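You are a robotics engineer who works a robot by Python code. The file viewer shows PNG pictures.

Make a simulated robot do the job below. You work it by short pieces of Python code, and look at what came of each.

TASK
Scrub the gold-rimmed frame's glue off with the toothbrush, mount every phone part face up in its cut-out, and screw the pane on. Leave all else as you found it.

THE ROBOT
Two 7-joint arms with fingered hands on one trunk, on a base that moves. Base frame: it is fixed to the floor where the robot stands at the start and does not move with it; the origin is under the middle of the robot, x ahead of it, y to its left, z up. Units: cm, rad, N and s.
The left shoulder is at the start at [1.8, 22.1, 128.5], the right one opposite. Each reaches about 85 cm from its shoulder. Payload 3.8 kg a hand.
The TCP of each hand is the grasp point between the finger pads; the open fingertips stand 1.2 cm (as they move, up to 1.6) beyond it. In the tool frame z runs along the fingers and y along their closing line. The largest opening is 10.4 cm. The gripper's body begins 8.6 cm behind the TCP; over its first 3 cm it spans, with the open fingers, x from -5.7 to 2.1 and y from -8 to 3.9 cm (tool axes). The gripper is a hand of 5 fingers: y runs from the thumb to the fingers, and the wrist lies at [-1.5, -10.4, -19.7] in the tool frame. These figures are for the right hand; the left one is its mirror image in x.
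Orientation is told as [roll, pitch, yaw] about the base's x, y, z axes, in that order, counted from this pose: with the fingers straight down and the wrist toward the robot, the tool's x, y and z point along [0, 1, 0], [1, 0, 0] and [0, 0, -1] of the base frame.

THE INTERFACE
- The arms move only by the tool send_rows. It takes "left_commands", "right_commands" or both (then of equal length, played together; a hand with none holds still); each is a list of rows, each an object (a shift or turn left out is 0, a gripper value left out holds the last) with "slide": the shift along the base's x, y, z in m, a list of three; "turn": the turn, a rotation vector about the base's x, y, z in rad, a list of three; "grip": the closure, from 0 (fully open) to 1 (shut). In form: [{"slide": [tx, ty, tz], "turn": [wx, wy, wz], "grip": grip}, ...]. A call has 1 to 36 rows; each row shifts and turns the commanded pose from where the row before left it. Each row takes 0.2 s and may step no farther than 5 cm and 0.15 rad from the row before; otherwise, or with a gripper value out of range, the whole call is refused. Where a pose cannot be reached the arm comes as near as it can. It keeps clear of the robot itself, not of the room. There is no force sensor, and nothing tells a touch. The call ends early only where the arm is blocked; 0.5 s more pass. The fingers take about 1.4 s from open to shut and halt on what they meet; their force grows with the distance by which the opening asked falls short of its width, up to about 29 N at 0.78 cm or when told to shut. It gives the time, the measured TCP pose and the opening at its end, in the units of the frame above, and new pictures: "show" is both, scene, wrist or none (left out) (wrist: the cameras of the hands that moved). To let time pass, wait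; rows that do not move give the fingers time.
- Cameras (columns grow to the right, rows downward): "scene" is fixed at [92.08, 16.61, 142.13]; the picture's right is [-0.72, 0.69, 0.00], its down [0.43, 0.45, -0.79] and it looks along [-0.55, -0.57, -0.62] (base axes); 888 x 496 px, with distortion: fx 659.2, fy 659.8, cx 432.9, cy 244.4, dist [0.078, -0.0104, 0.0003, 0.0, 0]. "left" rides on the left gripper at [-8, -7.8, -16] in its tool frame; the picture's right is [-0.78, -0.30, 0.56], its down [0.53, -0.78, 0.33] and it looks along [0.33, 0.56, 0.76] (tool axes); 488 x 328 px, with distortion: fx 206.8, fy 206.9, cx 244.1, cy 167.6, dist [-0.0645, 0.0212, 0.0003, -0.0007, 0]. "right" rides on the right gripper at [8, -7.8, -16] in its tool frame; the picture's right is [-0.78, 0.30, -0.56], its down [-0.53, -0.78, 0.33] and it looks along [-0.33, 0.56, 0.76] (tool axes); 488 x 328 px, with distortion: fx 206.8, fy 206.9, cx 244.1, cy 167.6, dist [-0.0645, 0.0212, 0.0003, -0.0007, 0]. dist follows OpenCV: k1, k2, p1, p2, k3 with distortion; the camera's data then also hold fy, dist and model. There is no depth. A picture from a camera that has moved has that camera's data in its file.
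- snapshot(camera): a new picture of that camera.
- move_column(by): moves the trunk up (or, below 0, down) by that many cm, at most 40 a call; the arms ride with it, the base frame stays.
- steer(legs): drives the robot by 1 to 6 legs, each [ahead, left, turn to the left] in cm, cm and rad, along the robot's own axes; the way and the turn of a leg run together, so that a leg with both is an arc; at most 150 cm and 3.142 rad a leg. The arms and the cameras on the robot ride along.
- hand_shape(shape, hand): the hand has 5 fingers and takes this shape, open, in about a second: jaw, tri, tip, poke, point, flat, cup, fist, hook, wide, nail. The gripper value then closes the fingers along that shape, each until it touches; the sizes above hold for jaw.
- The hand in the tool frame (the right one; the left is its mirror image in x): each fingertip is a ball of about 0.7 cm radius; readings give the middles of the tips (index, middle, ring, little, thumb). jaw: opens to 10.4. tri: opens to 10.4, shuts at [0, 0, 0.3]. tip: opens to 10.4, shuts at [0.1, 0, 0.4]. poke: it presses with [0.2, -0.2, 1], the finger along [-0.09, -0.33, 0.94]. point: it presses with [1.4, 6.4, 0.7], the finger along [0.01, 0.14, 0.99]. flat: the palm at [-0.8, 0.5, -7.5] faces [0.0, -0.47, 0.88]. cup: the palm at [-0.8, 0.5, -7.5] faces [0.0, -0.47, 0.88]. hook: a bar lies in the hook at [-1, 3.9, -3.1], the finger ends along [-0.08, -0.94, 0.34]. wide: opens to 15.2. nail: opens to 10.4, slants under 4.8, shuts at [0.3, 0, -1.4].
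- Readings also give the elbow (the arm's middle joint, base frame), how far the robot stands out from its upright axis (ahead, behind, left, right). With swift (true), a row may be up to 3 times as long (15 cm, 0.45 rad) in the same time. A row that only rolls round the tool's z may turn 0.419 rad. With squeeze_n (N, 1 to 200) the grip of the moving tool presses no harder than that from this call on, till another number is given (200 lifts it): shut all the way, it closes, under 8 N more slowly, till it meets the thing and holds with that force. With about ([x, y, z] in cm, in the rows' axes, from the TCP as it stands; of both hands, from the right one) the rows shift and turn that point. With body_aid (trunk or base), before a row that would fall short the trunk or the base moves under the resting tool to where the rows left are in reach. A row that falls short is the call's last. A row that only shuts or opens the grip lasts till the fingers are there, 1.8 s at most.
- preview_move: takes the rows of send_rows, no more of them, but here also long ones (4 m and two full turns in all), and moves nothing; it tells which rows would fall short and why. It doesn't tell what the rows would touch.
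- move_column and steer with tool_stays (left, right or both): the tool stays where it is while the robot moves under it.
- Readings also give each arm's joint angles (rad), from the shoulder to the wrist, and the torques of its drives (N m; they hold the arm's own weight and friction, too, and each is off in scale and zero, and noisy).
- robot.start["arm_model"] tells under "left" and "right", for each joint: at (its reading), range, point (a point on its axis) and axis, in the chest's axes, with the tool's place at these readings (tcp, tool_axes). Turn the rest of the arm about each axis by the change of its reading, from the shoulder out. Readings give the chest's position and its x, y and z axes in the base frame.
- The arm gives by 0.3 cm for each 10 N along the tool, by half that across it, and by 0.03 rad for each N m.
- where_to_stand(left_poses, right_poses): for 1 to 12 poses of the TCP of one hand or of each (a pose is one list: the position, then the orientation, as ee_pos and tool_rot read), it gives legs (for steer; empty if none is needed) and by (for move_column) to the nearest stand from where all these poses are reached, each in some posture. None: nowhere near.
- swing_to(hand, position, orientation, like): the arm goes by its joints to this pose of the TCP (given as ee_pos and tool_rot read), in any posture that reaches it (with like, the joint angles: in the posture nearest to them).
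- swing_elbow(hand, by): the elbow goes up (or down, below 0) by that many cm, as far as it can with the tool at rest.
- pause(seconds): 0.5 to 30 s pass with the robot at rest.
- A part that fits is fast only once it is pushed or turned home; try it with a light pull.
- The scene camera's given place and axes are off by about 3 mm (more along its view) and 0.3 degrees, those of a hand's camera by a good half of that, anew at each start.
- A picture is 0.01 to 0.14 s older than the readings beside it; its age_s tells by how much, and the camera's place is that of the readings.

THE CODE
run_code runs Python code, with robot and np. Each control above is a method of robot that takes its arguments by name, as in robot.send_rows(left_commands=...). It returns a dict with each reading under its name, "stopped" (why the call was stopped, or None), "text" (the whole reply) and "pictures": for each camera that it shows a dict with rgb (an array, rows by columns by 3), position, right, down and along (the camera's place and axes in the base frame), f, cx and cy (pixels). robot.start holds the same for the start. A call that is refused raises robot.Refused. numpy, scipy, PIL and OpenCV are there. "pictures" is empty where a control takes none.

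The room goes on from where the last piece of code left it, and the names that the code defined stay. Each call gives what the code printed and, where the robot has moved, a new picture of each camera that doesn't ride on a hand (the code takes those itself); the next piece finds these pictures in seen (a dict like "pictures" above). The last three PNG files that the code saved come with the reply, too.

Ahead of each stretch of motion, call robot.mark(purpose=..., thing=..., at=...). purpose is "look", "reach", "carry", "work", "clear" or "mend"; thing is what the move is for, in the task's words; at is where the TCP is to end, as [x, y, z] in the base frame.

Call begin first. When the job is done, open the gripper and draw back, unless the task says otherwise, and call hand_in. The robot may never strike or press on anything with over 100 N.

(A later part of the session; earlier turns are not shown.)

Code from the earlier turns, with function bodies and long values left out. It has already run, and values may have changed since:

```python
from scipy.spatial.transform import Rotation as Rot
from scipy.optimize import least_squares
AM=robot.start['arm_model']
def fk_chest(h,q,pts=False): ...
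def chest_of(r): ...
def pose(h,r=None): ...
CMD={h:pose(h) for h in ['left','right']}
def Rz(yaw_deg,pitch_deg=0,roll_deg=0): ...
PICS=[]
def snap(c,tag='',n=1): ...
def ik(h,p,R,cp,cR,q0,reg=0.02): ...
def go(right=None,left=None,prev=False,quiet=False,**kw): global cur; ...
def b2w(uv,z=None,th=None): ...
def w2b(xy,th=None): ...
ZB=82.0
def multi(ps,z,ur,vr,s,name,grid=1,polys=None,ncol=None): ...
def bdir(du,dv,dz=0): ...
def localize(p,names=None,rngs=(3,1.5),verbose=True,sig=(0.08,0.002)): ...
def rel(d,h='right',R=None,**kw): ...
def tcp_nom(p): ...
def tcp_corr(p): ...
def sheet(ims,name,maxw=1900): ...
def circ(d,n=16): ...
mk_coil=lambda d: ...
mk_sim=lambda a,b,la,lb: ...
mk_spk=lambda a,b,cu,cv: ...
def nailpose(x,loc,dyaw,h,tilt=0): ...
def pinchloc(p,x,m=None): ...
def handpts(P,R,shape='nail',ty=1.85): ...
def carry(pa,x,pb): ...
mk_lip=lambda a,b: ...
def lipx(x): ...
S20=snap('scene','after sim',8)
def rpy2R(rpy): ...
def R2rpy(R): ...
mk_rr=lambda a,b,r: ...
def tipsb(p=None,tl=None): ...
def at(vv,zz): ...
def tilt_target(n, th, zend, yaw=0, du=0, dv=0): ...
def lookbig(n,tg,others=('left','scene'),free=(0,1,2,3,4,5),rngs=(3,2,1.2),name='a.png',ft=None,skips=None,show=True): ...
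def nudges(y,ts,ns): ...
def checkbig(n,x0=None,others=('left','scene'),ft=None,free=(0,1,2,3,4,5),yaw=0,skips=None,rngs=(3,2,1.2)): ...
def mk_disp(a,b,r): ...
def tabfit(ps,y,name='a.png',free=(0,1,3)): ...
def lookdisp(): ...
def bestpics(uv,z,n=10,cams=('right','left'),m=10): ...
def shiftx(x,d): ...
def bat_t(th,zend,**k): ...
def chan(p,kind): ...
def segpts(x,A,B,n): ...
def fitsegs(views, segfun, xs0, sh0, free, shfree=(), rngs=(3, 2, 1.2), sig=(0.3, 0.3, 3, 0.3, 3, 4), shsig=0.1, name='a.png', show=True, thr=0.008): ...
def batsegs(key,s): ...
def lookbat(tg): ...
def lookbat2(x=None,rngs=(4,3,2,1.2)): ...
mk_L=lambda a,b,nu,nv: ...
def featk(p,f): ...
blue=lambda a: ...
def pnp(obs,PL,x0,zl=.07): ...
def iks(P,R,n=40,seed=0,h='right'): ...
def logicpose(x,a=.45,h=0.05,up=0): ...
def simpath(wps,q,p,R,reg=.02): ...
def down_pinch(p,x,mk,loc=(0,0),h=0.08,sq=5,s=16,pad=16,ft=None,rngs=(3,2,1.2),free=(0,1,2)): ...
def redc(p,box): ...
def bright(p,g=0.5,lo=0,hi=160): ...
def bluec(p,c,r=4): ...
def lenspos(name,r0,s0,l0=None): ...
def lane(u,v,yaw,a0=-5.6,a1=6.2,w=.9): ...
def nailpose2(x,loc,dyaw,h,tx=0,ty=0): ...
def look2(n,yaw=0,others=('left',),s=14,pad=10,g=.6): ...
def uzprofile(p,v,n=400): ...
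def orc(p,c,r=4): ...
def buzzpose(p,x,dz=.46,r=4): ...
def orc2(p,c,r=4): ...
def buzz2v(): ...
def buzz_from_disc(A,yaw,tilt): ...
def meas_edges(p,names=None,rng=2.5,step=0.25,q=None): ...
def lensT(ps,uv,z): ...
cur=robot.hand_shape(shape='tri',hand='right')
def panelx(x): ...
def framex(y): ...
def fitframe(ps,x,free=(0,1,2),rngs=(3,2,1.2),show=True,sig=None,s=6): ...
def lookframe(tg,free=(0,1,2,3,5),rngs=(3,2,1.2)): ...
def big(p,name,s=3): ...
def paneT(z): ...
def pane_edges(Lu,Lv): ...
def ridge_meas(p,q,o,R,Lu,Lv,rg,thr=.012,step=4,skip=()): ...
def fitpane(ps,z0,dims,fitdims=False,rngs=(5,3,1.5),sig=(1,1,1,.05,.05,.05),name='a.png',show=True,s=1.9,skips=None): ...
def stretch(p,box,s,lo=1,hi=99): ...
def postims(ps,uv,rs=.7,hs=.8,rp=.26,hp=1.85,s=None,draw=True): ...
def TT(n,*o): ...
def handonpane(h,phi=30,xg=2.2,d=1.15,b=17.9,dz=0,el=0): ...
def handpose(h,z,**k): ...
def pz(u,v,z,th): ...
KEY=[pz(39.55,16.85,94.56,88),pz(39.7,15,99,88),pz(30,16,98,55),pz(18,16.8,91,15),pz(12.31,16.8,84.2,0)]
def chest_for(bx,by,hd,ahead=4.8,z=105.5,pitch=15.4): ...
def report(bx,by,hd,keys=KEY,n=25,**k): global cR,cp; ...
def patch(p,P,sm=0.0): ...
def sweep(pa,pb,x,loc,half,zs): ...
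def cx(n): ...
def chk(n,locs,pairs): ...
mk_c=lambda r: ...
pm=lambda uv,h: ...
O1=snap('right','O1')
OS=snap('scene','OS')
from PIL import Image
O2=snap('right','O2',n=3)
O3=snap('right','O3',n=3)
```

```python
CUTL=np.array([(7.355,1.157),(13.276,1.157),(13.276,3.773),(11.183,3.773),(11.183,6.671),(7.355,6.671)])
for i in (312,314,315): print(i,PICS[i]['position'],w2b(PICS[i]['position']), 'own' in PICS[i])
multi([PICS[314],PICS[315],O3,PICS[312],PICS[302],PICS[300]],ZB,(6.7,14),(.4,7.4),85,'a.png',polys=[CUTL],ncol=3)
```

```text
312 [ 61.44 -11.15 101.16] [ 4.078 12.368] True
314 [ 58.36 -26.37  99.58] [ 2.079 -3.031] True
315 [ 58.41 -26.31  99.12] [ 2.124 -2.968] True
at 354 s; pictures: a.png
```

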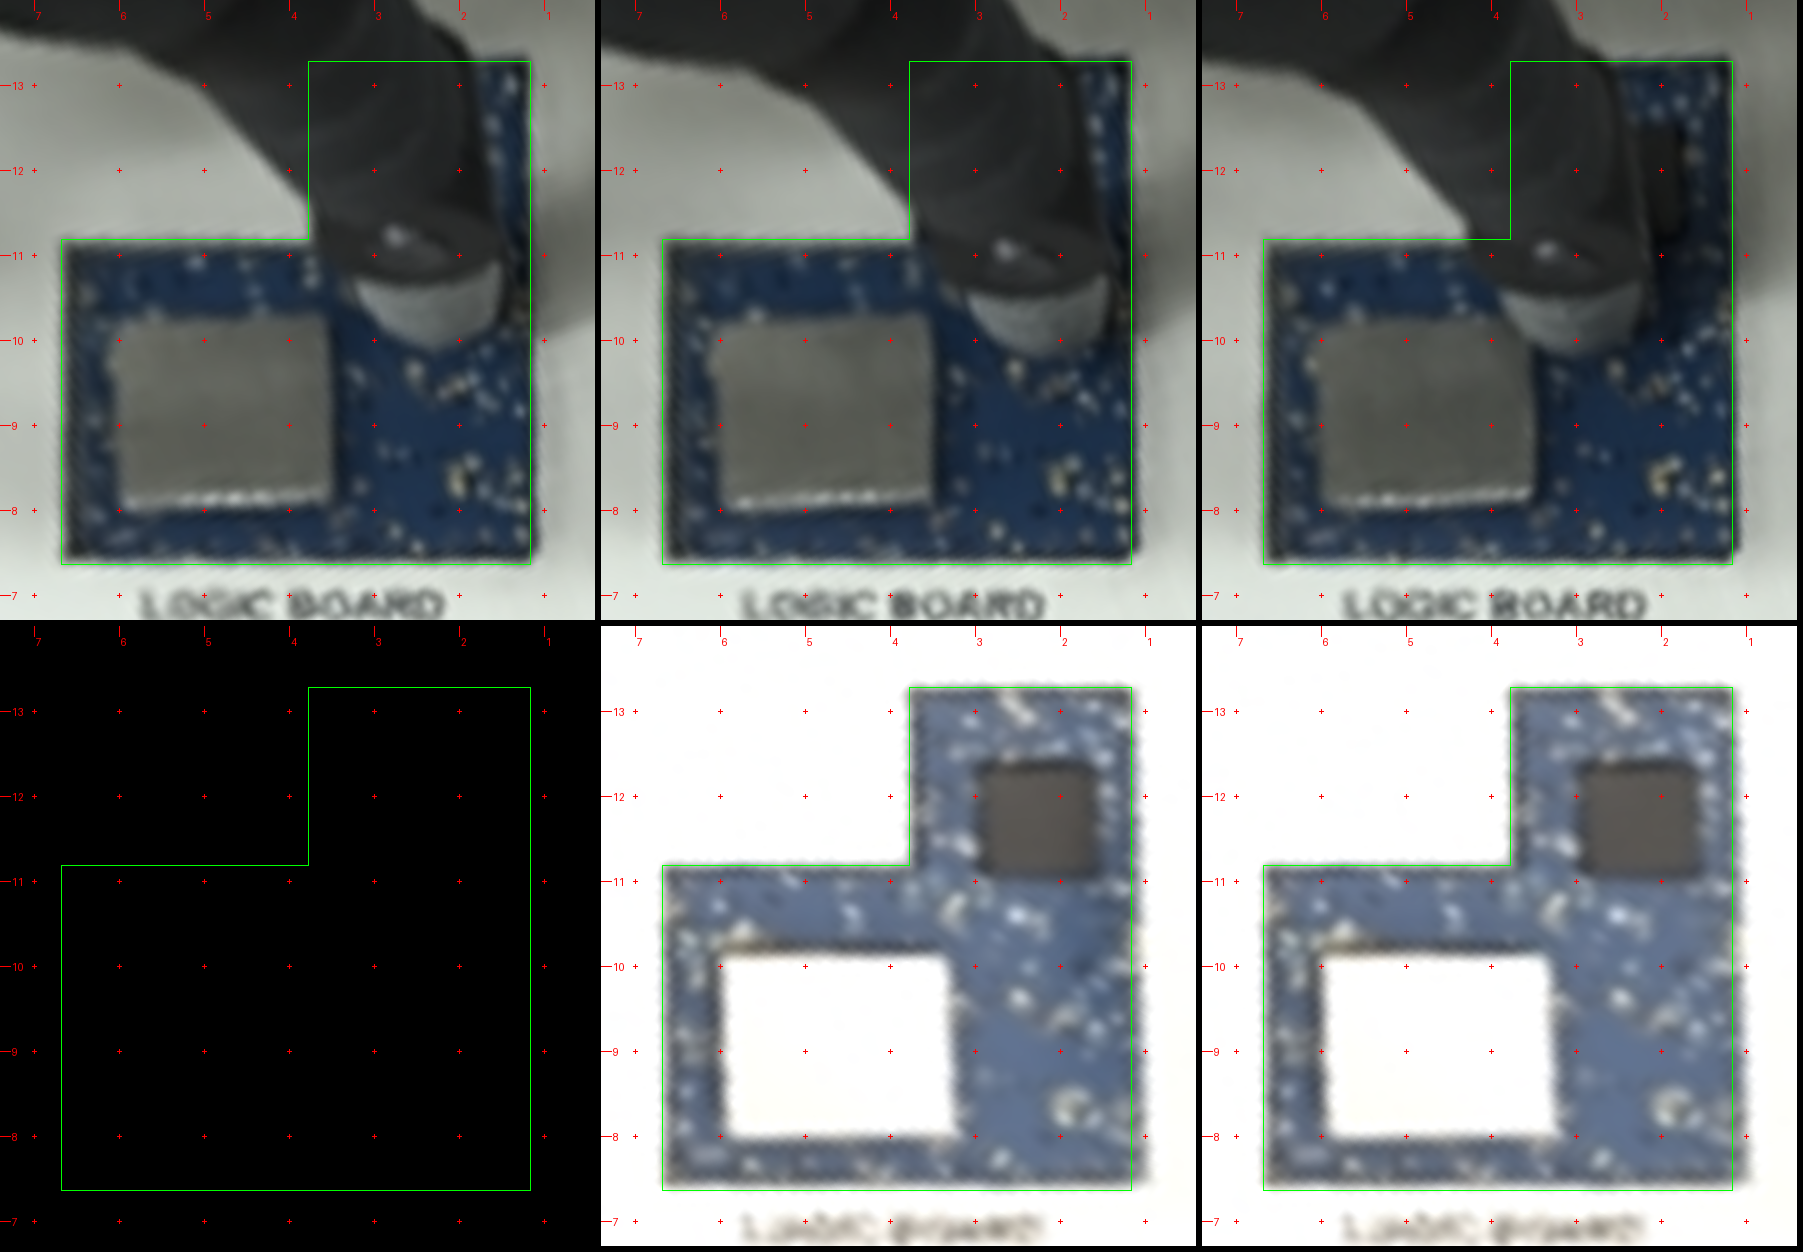

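```python
p0=CMD['right'][0].copy()
robot.mark(purpose='mend',thing='logic board',at=list(np.round(pose('right')[0]+bdir(-2.0,-1.4,0),1)))
go(right=[dict(p=p0+bdir(-.2,-.2,.8),n=2),dict(p=p0+bdir(-2.0,-2.7,.8),n=3),dict(p=p0+bdir(-2.0,-2.7,.04),n=3)])
O4=snap('right','O4',n=3)
localize(O4,[]); tipsb(O4)
multi([O3,O4],ZB,(6,15),(-1.5,7.5),90,'a.png',polys=[CUTL])
```

```text
right t 355.8 pos [ 64.95 -18.72  84.  ] err [ 0.11 -0.04 -0.09] rpy [-0.1 -7.4 86.2] open 8.47 elbow [52.78, -62.29, 104.96] q [1.899, 1.211, -1.7, 2.225, 1.782, -0.752, -0.349] chest [24.44, -19.44, 105.36]
loc right 377 res 0.12 [-0.083  0.098 -0.069] [ 0.043 -0.057  0.034]
   index [7.38 9.88] 84.27 [0.76 4.88 0.43]
   middle [9.02 9.92] 84.3 [-0.89  4.92  0.41]
   thumb [8.16 0.09] 83.01 [ 0.01 -4.99  0.41]
at 356 s; pictures: scene, a.png
```

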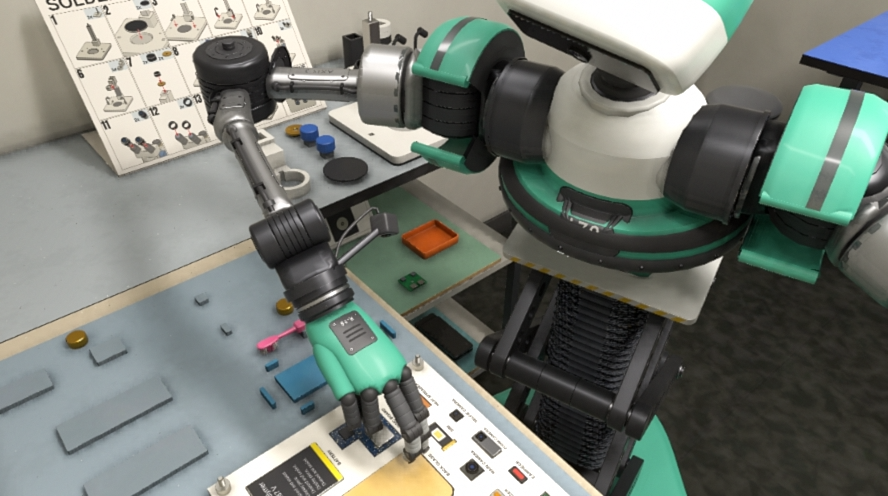

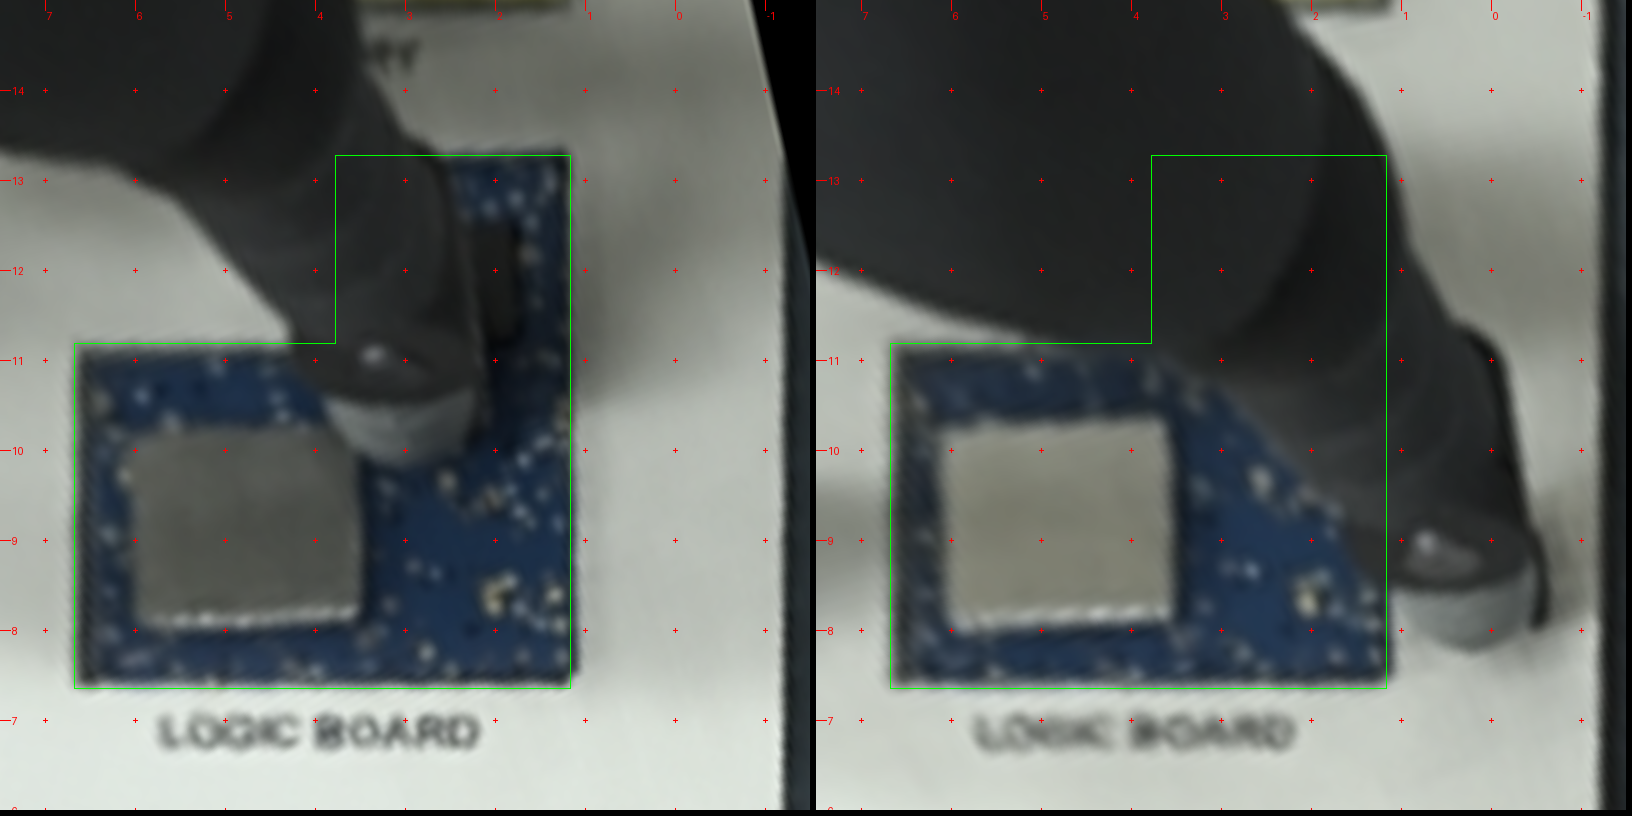

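```python
rel(bdir(0,1.05,0.0),n=5)
O5=snap('right','O5',n=3)
localize(O5,[]); tipsb(O5)
multi([O4,O5],ZB,(6,15),(-1.5,7.5),90,'a.png',polys=[CUTL])
```

```text
right t 357.3 pos [ 65.05 -17.79  84.12] err [ 0.14 -0.15  0.03] rpy [-0.1 -7.3 86.2] open 8.33 elbow [53.76, -61.53, 104.96] q [1.897, 1.173, -1.698, 2.211, 1.758, -0.745, -0.314] chest [24.44, -19.45, 105.36]
loc right 369 res 0.10 [-0.067  0.01  -0.156] [ 0.014 -0.04  -0.006]
   index [ 7.38 10.91] 84.21 [0.76 4.88 0.43]
   middle [ 9.03 10.95] 84.24 [-0.89  4.92  0.41]
   thumb [8.1  1.04] 83.01 [ 0.07 -5.07  0.35]
at 357 s; pictures: scene, a.png
```

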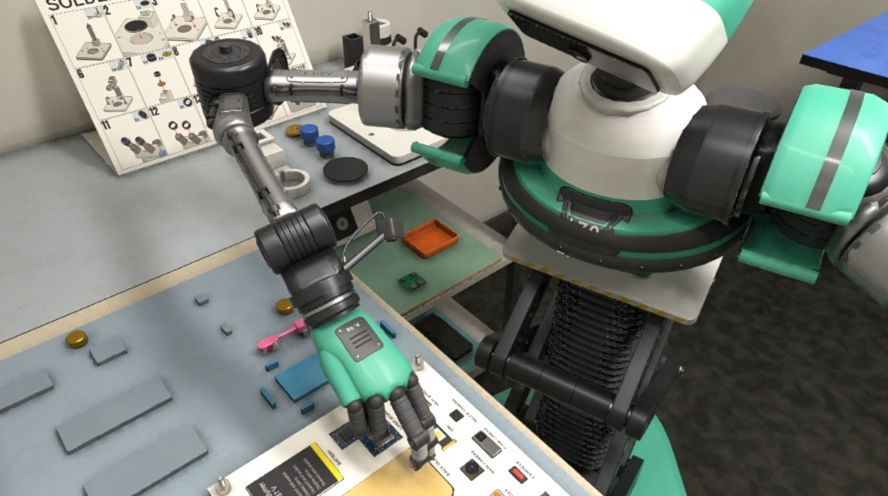

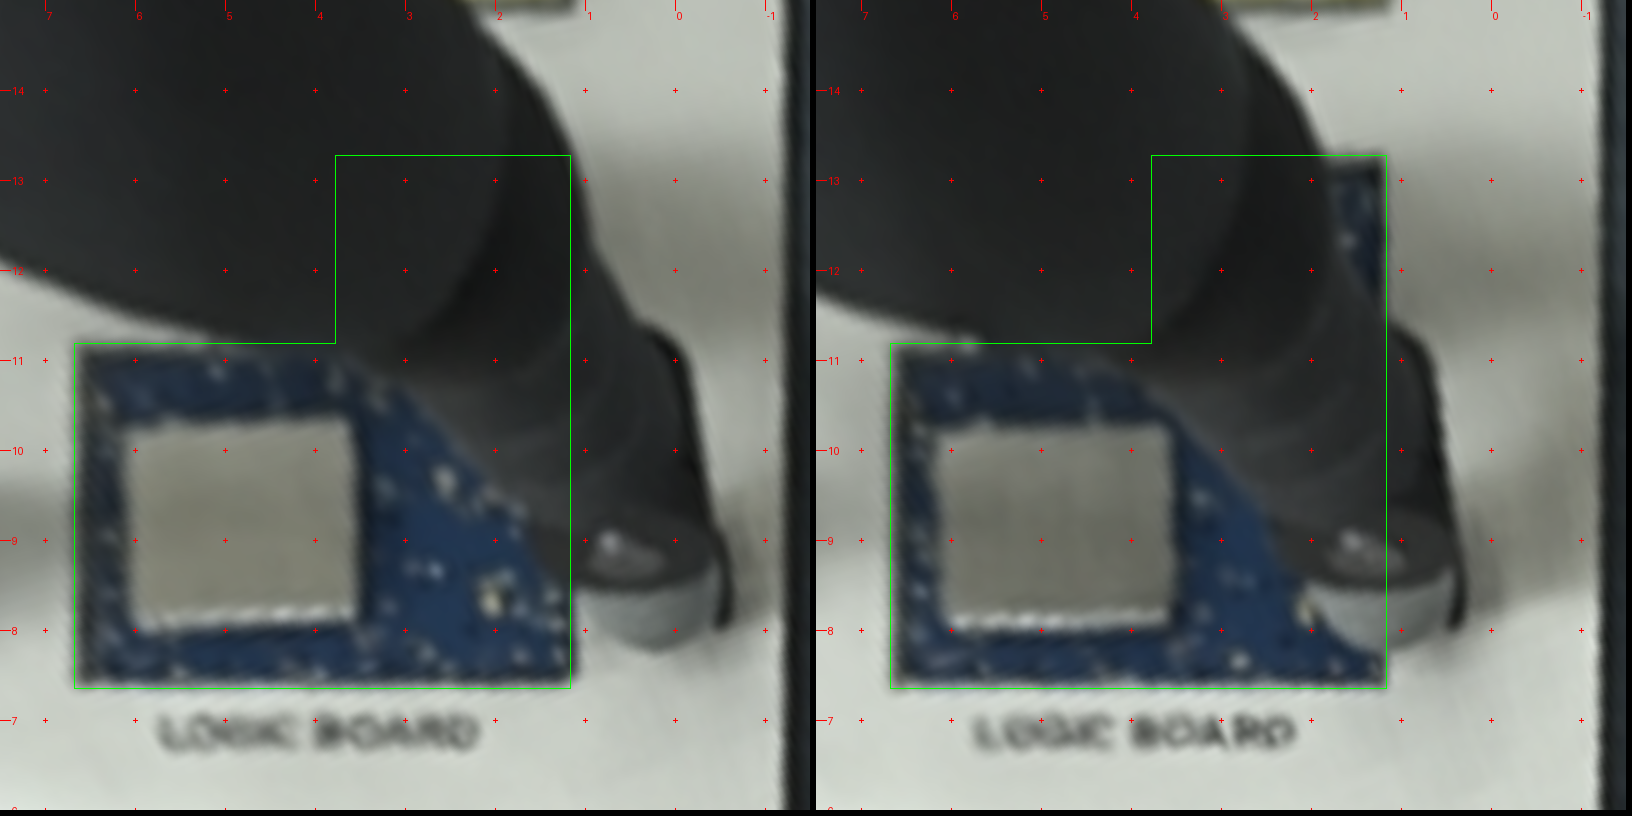

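```python
def simp(h,wps,q,p,R,cp,cR,reg=.02,verbose=True):
    lo,hi=np.array(AM[h]['range']).T;worst=9;out=[]
    for w in wps:
        p1=np.array(w.get('p',p));R1=w.get('R',R);rv=Rot.from_matrix(R1@R.T).as_rotvec()
        n=max(1,int(np.ceil(max(np.linalg.norm(p1-p)/4,np.linalg.norm(rv)/.15))));em=0;mm=9
        for s in np.arange(1,n+1)/n:
            P_,R_=p+(p1-p)*s,Rot.from_rotvec(rv*s).as_matrix()@R
            q,e=ik(h,P_,R_,cp,cR,q,reg);em=max(em,e);mm=min(mm,np.minimum(q-lo,hi-q).min());out.append((P_,R_,q))
        J=fk_chest(h,q,True)[2]
        if verbose: print(h,np.round(w2b(p1),1),round(p1[2],1),np.round(q,2),'e %.2f margin %.2f'%(em,mm),'elbow',np.round(cp+cR@J[3],0),'wrist',np.round(w2b(cp+cR@J[5]),0),round((cp+cR@J[5])[2]))
        p,R=p1,R1
    return q,out
print(AM['right']['range'],AM['left']['range'])
def moved(P,R,old,new):
    Q=Rot.from_rotvec([0,0,new[2]-old[2]]).as_matrix()
    return Q@(P-np.r_[old[:2],0])+np.r_[new[:2],0],Q@R
old=np.array(cur['robot x, y, heading']);new=np.array([20.5,-12,-.05])
c0,cR0=chest_of(cur);c1,cR1=moved(c0,cR0,old,new)
PU,RU=b2w([10,1],95),Rz(75)
qr,_=simp('right',[dict(p=PU,R=RU)],np.array(cur['right_joint angles']),*pose('right'),c0,cR0)
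Z0=pz(39.55,16.85,94.56,88)
KEYS=[Z0-[8,0,0,0,0,0]]+KEY
for h,q,(P,R) in (('right',qr,moved(PU,RU,old,new)),('left',np.array(cur['left_joint angles']),moved(*pose('left'),old,new))):
    print(h,'start',np.round(w2b(P),1),P[2])
    simp(h,[dict(zip('pR',handpose(h,k))) for k in KEYS],q,P,R,c1,cR1)
```

```text
[[-1.15192, 2.96706], [-0.40143, 2.56563], [-2.56563, 2.56563], [0.03491, 2.51327], [-2.86234, 2.86234], [-2.00713, 2.00713], [-3.00197, 3.00197]] [[-1.15192, 2.96706], [-0.40143, 2.56563], [-2.56563, 2.56563], [0.03491, 2.51327], [-2.86234, 2.86234], [-2.00713, 2.00713], [-3.00197, 3.00197]]
right [10.  1.] 95.0 [ 2.14  1.23 -1.56  2.19  1.88 -1.11 -0.09] e 0.00 margin 0.29 elbow [ 52. -63. 108.] wrist [  9. -10.] 115
right start [ 8.3 -4.4] 95.0
right [31.5 -0.2] 96.8 [ 2.13  0.92 -2.16  1.9   2.66  0.63  0.67] e 0.00 margin 0.20 elbow [ 46. -57. 108.] wrist [ 13. -12.] 96
right [39.5 -0.2] 96.8 [ 2.02  0.75 -2.07  1.53  2.56  0.47  0.82] e 0.00 margin 0.22 elbow [ 50. -54. 107.] wrist [ 21. -12.] 96
right [39.6 -2.1] 101.2 [ 2.14  0.79 -2.1   1.55  2.64  0.39  0.78] e 0.00 margin 0.22 elbow [ 49. -55. 109.] wrist [ 21. -14.] 100
right [31.1 -1.1] 99.9 [ 2.63  0.8  -2.41  1.82  1.32 -0.35  2.68] e 2.49 margin 0.02 elbow [ 44. -55. 118.] wrist [ 15. -13.] 110
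right [20.1 -0.3] 91.7 [ 2.54  0.87 -2.27  1.87  2.07 -0.87  2.28] e 0.00 margin 0.20 elbow [ 44. -56. 116.] wrist [ 14. -12.] 110
right [14.5 -0.3] 84.4 [ 2.43  0.88 -2.31  1.91  2.17 -0.92  2.28] e 0.00 margin 0.25 elbow [ 45. -56. 114.] wrist [ 13. -12.] 103
left start [17.7 37.4] 96.07
left [31.5 33.9] 96.8 [ 1.25  1.23 -1.11  1.75  2.48  0.07  0.48] e 0.00 margin 0.39 elbow [43. 36. 99.] wrist [12. 46.] 96
left [39.5 33.9] 96.8 [ 1.36  0.95 -1.11  1.36  2.45 -0.08  0.43] e 0.00 margin 0.39 elbow [49. 31. 97.] wrist [20. 46.] 96
left [39.6 32.1] 101.2 [ 1.68  0.99 -1.46  1.42  2.53  0.    0.55] e 0.00 margin 0.34 elbow [ 50.  31. 102.] wrist [21. 44.] 100
left [31.1 33.1] 99.9 [ 1.71  1.18 -1.26  1.68  1.54 -0.75  1.84] e 0.00 margin 0.83 elbow [ 45.  35. 103.] wrist [15. 45.] 110
left [20.1 33.9] 91.7 [ 1.75  1.22 -1.31  1.72  1.82 -1.34  1.98] e 0.00 margin 0.67 elbow [ 44.  35. 104.] wrist [14. 46.] 110
left [14.5 33.9] 84.4 [ 1.66  1.26 -1.39  1.76  1.88 -1.41  2.02] e 0.00 margin 0.60 elbow [ 43.  36. 103.] wrist [13. 46.] 103
at 357 s; pictures: none, as the robot has not moved
```

```python
m=AM['right']
for i in range(7): print(i,np.round(m['point'][i],1),np.round(m['axis'][i],2),round(m['at'][i],2))
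Rt=np.array(m['tool_axes']).T
print('q7 axis in tool',Rt.T@np.array(m['axis'][6]), 'pts in tool',[np.round(Rt.T@(np.array(m['point'][i])-m['tcp']),1) for i in (4,5,6)])
def ikel(h,p,R,cp,cR,q0,ez):
    pc=cR.T@(np.array(p,float)-cp);Rc=cR.T@R
    def f(q):
        a,B,J=fk_chest(h,q,True)
        return np.r_[a-pc,20*Rot.from_matrix(B@Rc.T).as_rotvec(),.3*((cp+cR@J[3])[2]-ez),.002*(q-q0)]
    s=least_squares(f,q0,max_nfev=80)
    return s.x,np.linalg.norm(s.fun[:7])
def table(h,cp,cR,ezs,keys,qend,**k):
    for ez in ezs:
        q=np.array(qend,float);rows=[]
        ks=[a+(b-a)*s for a,b in zip(keys[::-1][:-1],keys[::-1][1:]) for s in np.arange(0,1,.25)]+[keys[0]]
        for kk in ks:
            q,e=ikel(h,*handpose(h,kk,**k),cp,cR,q,ez);rows.append((round(-np.degrees(kk[4])),q.copy(),e))
        print(h,'elbow z',ez,'emax %.1f'%max(r[2] for r in rows),'q1-3 rng',np.round(np.min([r[1][:4] for r in rows],0),2),np.round(np.max([r[1][:4] for r in rows],0),2))
        print('    ',' '.join('%d:(%.1f,%.1f,%.1f)'%(r[0],*r[1][4:]) for r in rows[::-1][4:][::1]))
table('right',c1,cR1,[88,94,100,106,112,118],KEY,[2.43,.88,-2.31,1.91,2.17,-.92,2.28])
table('left',c1,cR1,[88,94,100,106,112,118],KEY,[1.66,1.26,-1.39,1.76,1.88,-1.41,2.02])
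```

```text
0 [  4.  -15.2   0. ] [ 0. -1.  0.] 0.55
1 [  4.  -22.1   0. ] [-0.86 -0.   -0.52] 2.06
2 [  1.8 -29.8   3.6] [-0.25 -0.88  0.4 ] -1.17
3 [ -1.  -49.1  10.4] [0.61 0.18 0.77] 2.51
4 [  7.2 -46.9   3.4] [ 0.64  0.45 -0.62] 0.5
5 [ 21.5 -36.8 -10.3] [ 0.76 -0.25  0.6 ] -0.49
6 [ 25.  -36.8 -14.6] [ 0.62  0.   -0.78] 1.31
q7 axis in tool [0.    0.602 0.799] pts in tool [array([-11.6, -24.4, -33.9]), array([ -1.5, -10.4, -19.7]), array([ -1.5,  -7.1, -15.3])]
right elbow z 88 emax 0.0 q1-3 rng [ 0.98  0.48 -0.67  1.53] [ 1.07  0.68 -0.34  1.91]
     88:(0.6,-0.5,1.8) 80:(0.6,-0.7,1.8) 72:(0.7,-0.9,1.9) 63:(0.7,-1.1,1.9) 55:(0.7,-1.3,2.0) 45:(0.8,-1.5,2.0) 35:(0.9,-1.7,2.1) 25:(1.0,-1.8,2.2) 15:(1.1,-1.9,2.3) 11:(1.2,-1.9,2.3) 7:(1.2,-1.8,2.4) 4:(1.3,-1.8,2.4) 0:(1.3,-1.8,2.4)
right elbow z 94 emax 0.0 q1-3 rng [ 1.21  0.75 -1.08  1.53] [ 1.32  0.88 -0.66  1.91]
     88:(0.4,-0.4,2.3) 80:(0.6,-0.6,2.2) 72:(0.8,-0.7,2.1) 63:(0.9,-0.9,2.1) 55:(0.9,-1.1,2.2) 45:(1.0,-1.3,2.2) 35:(1.1,-1.4,2.3) 25:(1.2,-1.5,2.3) 15:(1.3,-1.6,2.4) 11:(1.4,-1.6,2.4) 7:(1.4,-1.6,2.4) 4:(1.5,-1.6,2.5) 0:(1.5,-1.6,2.5)
right elbow z 100 emax 0.0 q1-3 rng [ 1.54  0.81 -1.53  1.53] [ 1.64  1.   -1.03  1.91]
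     88:(0.0,-0.3,3.0) 80:(0.5,-0.4,2.6) 72:(0.8,-0.6,2.4) 63:(0.9,-0.8,2.3) 55:(1.1,-0.9,2.3) 45:(1.2,-1.1,2.3) 35:(1.3,-1.2,2.3) 25:(1.4,-1.3,2.4) 15:(1.5,-1.4,2.4) 11:(1.6,-1.4,2.4) 7:(1.6,-1.4,2.4) 4:(1.7,-1.4,2.5) 0:(1.7,-1.4,2.5)
right elbow z 106 emax 0.0 q1-3 rng [ 1.92  0.77 -1.98  1.53] [ 1.97  1.01 -1.49  1.91]
     88:(-0.3,-0.3,3.6) 80:(0.3,-0.4,3.1) 72:(0.7,-0.5,2.7) 63:(1.0,-0.6,2.5) 55:(1.2,-0.8,2.4) 45:(1.3,-0.9,2.4) 35:(1.5,-1.0,2.4) 25:(1.6,-1.1,2.4) 15:(1.7,-1.2,2.4) 11:(1.8,-1.2,2.4) 7:(1.8,-1.2,2.4) 4:(1.8,-1.2,2.4) 0:(1.9,-1.2,2.4)
right elbow z 112 emax 0.0 q1-3 rng [ 2.24  0.61 -2.41  1.53] [ 2.33  0.97 -1.97  1.91]
     88:(-0.6,-0.4,4.1) 80:(-0.1,-0.3,3.7) 72:(0.5,-0.3,3.1) 63:(1.0,-0.4,2.7) 55:(1.2,-0.6,2.5) 45:(1.5,-0.7,2.4) 35:(1.6,-0.8,2.4) 25:(1.8,-0.9,2.4) 15:(1.9,-1.0,2.4) 11:(1.9,-1.0,2.4) 7:(2.0,-1.0,2.3) 4:(2.0,-1.0,2.3) 0:(2.1,-1.0,2.3)
right elbow z 118 emax 0.0 q1-3 rng [ 2.44  0.28 -2.86  1.53] [ 2.64  0.83 -2.37  1.91]
     88:(-0.7,-0.6,4.6) 80:(-0.5,-0.4,4.3) 72:(0.0,-0.3,3.9) 63:(0.8,-0.3,3.2) 55:(1.3,-0.4,2.7) 45:(1.6,-0.5,2.4) 35:(1.9,-0.6,2.3) 25:(2.0,-0.7,2.3) 15:(2.2,-0.8,2.2) 11:(2.2,-0.8,2.2) 7:(2.3,-0.8,2.2) 4:(2.3,-0.8,2.2) 0:(2.4,-0.8,2.2)
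left elbow z 88 emax 0.0 q1-3 rng [ 0.82  0.57 -0.37  1.37] [ 1.02  0.79 -0.04  1.76]
     88:(1.2,-0.5,1.1) 80:(1.1,-0.7,1.3) 72:(1.0,-0.9,1.5) 63:(1.0,-1.2,1.5) 55:(1.0,-1.4,1.6) 45:(1.0,-1.6,1.7) 35:(1.0,-1.7,1.8) 25:(1.1,-1.9,1.8) 15:(1.1,-2.0,1.9) 11:(1.2,-2.0,2.0) 7:(1.3,-2.0,2.0) 4:(1.3,-2.0,2.0) 0:(1.3,-2.0,2.0)
left elbow z 94 emax 0.0 q1-3 rng [ 0.97  0.85 -0.86  1.36] [ 1.22  1.05 -0.39  1.76]
     88:(1.4,-0.3,1.3) 80:(1.2,-0.5,1.5) 72:(1.2,-0.7,1.6) 63:(1.2,-0.9,1.7) 55:(1.2,-1.1,1.8) 45:(1.3,-1.3,1.8) 35:(1.3,-1.4,1.9) 25:(1.4,-1.6,1.9) 15:(1.5,-1.7,2.0) 11:(1.5,-1.7,2.0) 7:(1.5,-1.7,2.0) 4:(1.6,-1.7,2.1) 0:(1.6,-1.7,2.1)
left elbow z 100 emax 0.0 q1-3 rng [ 1.36  0.98 -1.44  1.36] [ 1.58  1.23 -0.84  1.76]
     88:(1.5,-0.1,1.5) 80:(1.3,-0.3,1.7) 72:(1.4,-0.5,1.8) 63:(1.4,-0.7,1.8) 55:(1.4,-0.9,1.8) 45:(1.5,-1.0,1.9) 35:(1.5,-1.2,1.9) 25:(1.6,-1.3,2.0) 15:(1.7,-1.5,2.0) 11:(1.7,-1.5,2.0) 7:(1.7,-1.5,2.0) 4:(1.8,-1.5,2.0) 0:(1.8,-1.5,2.0)
left elbow z 106 emax 0.0 q1-3 rng [ 1.97  0.95 -2.06  1.36] [ 2.05  1.26 -1.55  1.76]
     88:(1.7,0.2,1.6) 80:(1.2,-0.1,2.1) 72:(1.5,-0.3,1.8) 63:(1.6,-0.5,1.8) 55:(1.6,-0.7,1.8) 45:(1.7,-0.8,1.9) 35:(1.8,-1.0,1.9) 25:(1.8,-1.1,1.9) 15:(1.9,-1.3,2.0) 11:(1.9,-1.3,2.0) 7:(1.9,-1.3,2.0) 4:(2.0,-1.3,2.0) 0:(2.0,-1.3,2.0)
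left elbow z 112 emax 0.0 q1-3 rng [ 2.3   0.76 -2.6   1.36] [ 2.57  1.15 -2.25  1.76]
     88:(1.8,0.4,1.7) 80:(1.8,0.1,1.7) 72:(1.9,-0.1,1.7) 63:(1.9,-0.3,1.7) 55:(1.9,-0.5,1.8) 45:(2.0,-0.6,1.8) 35:(2.0,-0.8,1.8) 25:(2.1,-1.0,1.8) 15:(2.1,-1.1,1.9) 11:(2.1,-1.1,1.9) 7:(2.2,-1.1,1.9) 4:(2.2,-1.1,1.9) 0:(2.2,-1.1,1.9)
left elbow z 118 emax 0.2 q1-3 rng [ 2.42  0.23 -3.29  1.37] [ 2.85  0.96 -2.69  1.76]
     88:(2.0,0.7,2.0) 80:(1.9,0.4,2.0) 72:(1.6,0.2,2.3) 63:(3.1,-0.1,0.7) 55:(2.5,-0.3,1.4) 45:(2.4,-0.5,1.5) 35:(2.4,-0.6,1.6) 25:(2.4,-0.8,1.7) 15:(2.4,-0.9,1.7) 11:(2.5,-0.9,1.7) 7:(2.5,-1.0,1.7) 4:(2.5,-1.0,1.7) 0:(2.5,-1.0,1.7)
at 357 s; pictures: none, as the robot has not moved
```

```python
new=np.array([20.7,-5,-.07]);c1,cR1=moved(c0,cR0,old,new);print(w2b(new[:2]),w2b(old[:2]))
table('right',c1,cR1,[94,100,106,112],KEY,[2.43,.88,-2.31,1.91,2.17,-.92,2.28])
table('left',c1,cR1,[94,100,106,112],KEY,[1.66,1.26,-1.39,1.76,1.88,-1.41,2.02])
for h,q,(P,R) in (('right',qr,moved(PU,RU,old,new)),('left',np.array(cur['left_joint angles']),moved(*pose('left'),old,new))):
    print(h,'start',np.round(w2b(P),1),P[2])
    simp(h,[dict(zip('pR',handpose(h,k))) for k in KEYS],q,P,R,c1,cR1)
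big(S20,'a.png',2)
L1=snap('left','L1');big(L1,'b.png',3)
```

```text
[-36.994  15.631] [-36.8    -0.024]
right elbow z 94 emax 0.0 q1-3 rng [ 1.11  0.81 -1.    1.48] [ 1.27  0.97 -0.54  1.87]
     88:(0.9,-0.3,1.8) 80:(0.9,-0.5,1.9) 72:(1.0,-0.7,1.9) 63:(1.0,-0.9,1.9) 55:(1.1,-1.1,2.0) 45:(1.2,-1.3,2.0) 35:(1.2,-1.4,2.1) 25:(1.3,-1.5,2.2) 15:(1.4,-1.6,2.2) 11:(1.4,-1.6,2.3) 7:(1.5,-1.6,2.3) 4:(1.5,-1.6,2.3) 0:(1.6,-1.6,2.3)
right elbow z 100 emax 0.0 q1-3 rng [ 1.48  0.9  -1.5   1.48] [ 1.62  1.11 -0.95  1.87]
     88:(0.2,-0.1,2.8) 80:(0.8,-0.3,2.2) 72:(1.0,-0.5,2.1) 63:(1.1,-0.7,2.1) 55:(1.2,-0.9,2.1) 45:(1.3,-1.0,2.1) 35:(1.4,-1.2,2.1) 25:(1.5,-1.3,2.2) 15:(1.6,-1.4,2.2) 11:(1.6,-1.4,2.3) 7:(1.7,-1.4,2.3) 4:(1.7,-1.4,2.3) 0:(1.7,-1.4,2.3)
right elbow z 106 emax 0.0 q1-3 rng [ 1.94  0.85 -2.01  1.48] [ 1.99  1.13 -1.51  1.87]
     88:(-0.7,-0.2,4.0) 80:(0.4,-0.2,2.9) 72:(1.0,-0.3,2.4) 63:(1.2,-0.5,2.2) 55:(1.4,-0.7,2.2) 45:(1.5,-0.8,2.2) 35:(1.6,-1.0,2.2) 25:(1.7,-1.1,2.2) 15:(1.8,-1.2,2.2) 11:(1.8,-1.2,2.2) 7:(1.9,-1.2,2.2) 4:(1.9,-1.2,2.2) 0:(1.9,-1.2,2.2)
right elbow z 112 emax 0.0 q1-3 rng [ 2.27  0.69 -2.48  1.48] [ 2.42  1.06 -2.09  1.87]
     88:(-1.0,-0.4,4.5) 80:(-0.5,-0.2,4.0) 72:(0.7,-0.2,2.9) 63:(1.3,-0.3,2.4) 55:(1.5,-0.5,2.2) 45:(1.7,-0.6,2.2) 35:(1.8,-0.8,2.1) 25:(1.9,-0.9,2.1) 15:(2.0,-1.0,2.1) 11:(2.0,-1.0,2.1) 7:(2.1,-1.0,2.1) 4:(2.1,-1.0,2.1) 0:(2.1,-1.0,2.1)
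left elbow z 94 emax 0.0 q1-3 rng [ 1.07  0.8  -0.96  1.46] [ 1.27  1.   -0.51  1.85]
     88:(0.8,-0.3,1.9) 80:(0.9,-0.5,1.9) 72:(1.0,-0.7,1.9) 63:(1.0,-0.9,1.9) 55:(1.1,-1.1,2.0) 45:(1.2,-1.3,2.0) 35:(1.3,-1.4,2.1) 25:(1.3,-1.5,2.1) 15:(1.4,-1.7,2.2) 11:(1.5,-1.7,2.2) 7:(1.5,-1.7,2.2) 4:(1.5,-1.6,2.2) 0:(1.6,-1.6,2.2)
left elbow z 100 emax 0.0 q1-3 rng [ 1.45  0.91 -1.48  1.46] [ 1.61  1.15 -0.93  1.85]
     88:(0.2,-0.2,2.8) 80:(0.8,-0.3,2.3) 72:(1.0,-0.5,2.1) 63:(1.1,-0.7,2.1) 55:(1.3,-0.9,2.1) 45:(1.3,-1.0,2.1) 35:(1.4,-1.2,2.1) 25:(1.5,-1.3,2.1) 15:(1.6,-1.4,2.2) 11:(1.7,-1.4,2.2) 7:(1.7,-1.4,2.2) 4:(1.7,-1.4,2.2) 0:(1.8,-1.4,2.2)
left elbow z 106 emax 0.0 q1-3 rng [ 1.94  0.89 -2.02  1.46] [ 2.01  1.17 -1.52  1.85]
     88:(-0.6,-0.2,3.9) 80:(0.4,-0.2,2.9) 72:(1.0,-0.3,2.4) 63:(1.2,-0.5,2.2) 55:(1.4,-0.7,2.1) 45:(1.5,-0.8,2.1) 35:(1.6,-1.0,2.1) 25:(1.7,-1.1,2.1) 15:(1.8,-1.2,2.2) 11:(1.9,-1.2,2.2) 7:(1.9,-1.2,2.2) 4:(1.9,-1.2,2.2) 0:(1.9,-1.2,2.2)
left elbow z 112 emax 0.0 q1-3 rng [ 2.28  0.72 -2.51  1.46] [ 2.47  1.09 -2.12  1.85]
     88:(-0.9,-0.4,4.4) 80:(-0.4,-0.2,4.0) 72:(0.6,-0.2,2.9) 63:(1.3,-0.3,2.4) 55:(1.6,-0.5,2.2) 45:(1.7,-0.6,2.1) 35:(1.8,-0.8,2.1) 25:(1.9,-0.9,2.1) 15:(2.0,-1.0,2.1) 11:(2.1,-1.1,2.1) 7:(2.1,-1.1,2.1) 4:(2.1,-1.1,2.1) 0:(2.2,-1.1,2.1)
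right start [7.7 1.7] 95.0
right [31.5 -0.2] 96.8 [ 1.69  1.13 -1.63  1.85  2.65  0.36  0.42] e 0.00 margin 0.21 elbow [ 41. -54. 102.] wrist [ 13. -12.] 96
right [39.5 -0.2] 96.8 [ 1.64  0.9  -1.53  1.48  2.56  0.2   0.49] e 0.00 margin 0.23 elbow [ 46. -50. 100.] wrist [ 21. -12.] 96
right [39.6 -2.1] 101.2 [ 1.82  0.94 -1.66  1.49  2.7   0.16  0.47] e 0.00 margin 0.17 elbow [ 46. -51. 104.] wrist [ 21. -14.] 100
right [31.1 -1.1] 99.9 [ 2.48  1.01 -2.21  1.77  1.56 -0.44  2.21] e 0.00 margin 0.02 elbow [ 41. -52. 113.] wrist [ 15. -13.] 110
right [20.1 -0.3] 91.7 [ 2.48  1.03 -2.19  1.82  2.05 -1.    2.12] e 0.00 margin 0.37 elbow [ 41. -52. 113.] wrist [ 14. -12.] 110
right [14.5 -0.3] 84.4 [ 2.39  1.04 -2.26  1.87  2.12 -1.06  2.14] e 0.00 margin 0.31 elbow [ 41. -53. 111.] wrist [ 13. -12.] 103
left start [18.  43.3] 96.07
left [31.5 33.9] 96.8 [ 1.57  1.17 -1.49  1.83  2.63  0.28  0.4 ] e 0.00 margin 0.23 elbow [ 46.  41. 101.] wrist [12. 46.] 96
left [39.5 33.9] 96.8 [ 1.55  0.93 -1.4   1.46  2.57  0.13  0.43] e 0.00 margin 0.24 elbow [51. 37. 99.] wrist [20. 46.] 96
left [39.6 32.1] 101.2 [ 1.81  0.92 -1.65  1.49  2.78  0.18  0.38] e 0.00 margin 0.08 elbow [ 52.  36. 104.] wrist [21. 44.] 100
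left [31.1 33.1] 99.9 [ 2.48  1.02 -2.22  1.77  1.59 -0.44  2.16] e 0.00 margin 0.02 elbow [ 47.  39. 113.] wrist [15. 45.] 110
left [20.1 33.9] 91.7 [ 2.49  1.07 -2.21  1.8   2.06 -1.03  2.06] e 0.00 margin 0.36 elbow [ 46.  40. 113.] wrist [14. 46.] 110
left [14.5 33.9] 84.4 [ 2.4   1.09 -2.28  1.85  2.12 -1.09  2.09] e 0.00 margin 0.29 elbow [ 47.  40. 111.] wrist [13. 46.] 103
at 357 s; pictures: a.png, b.png
```

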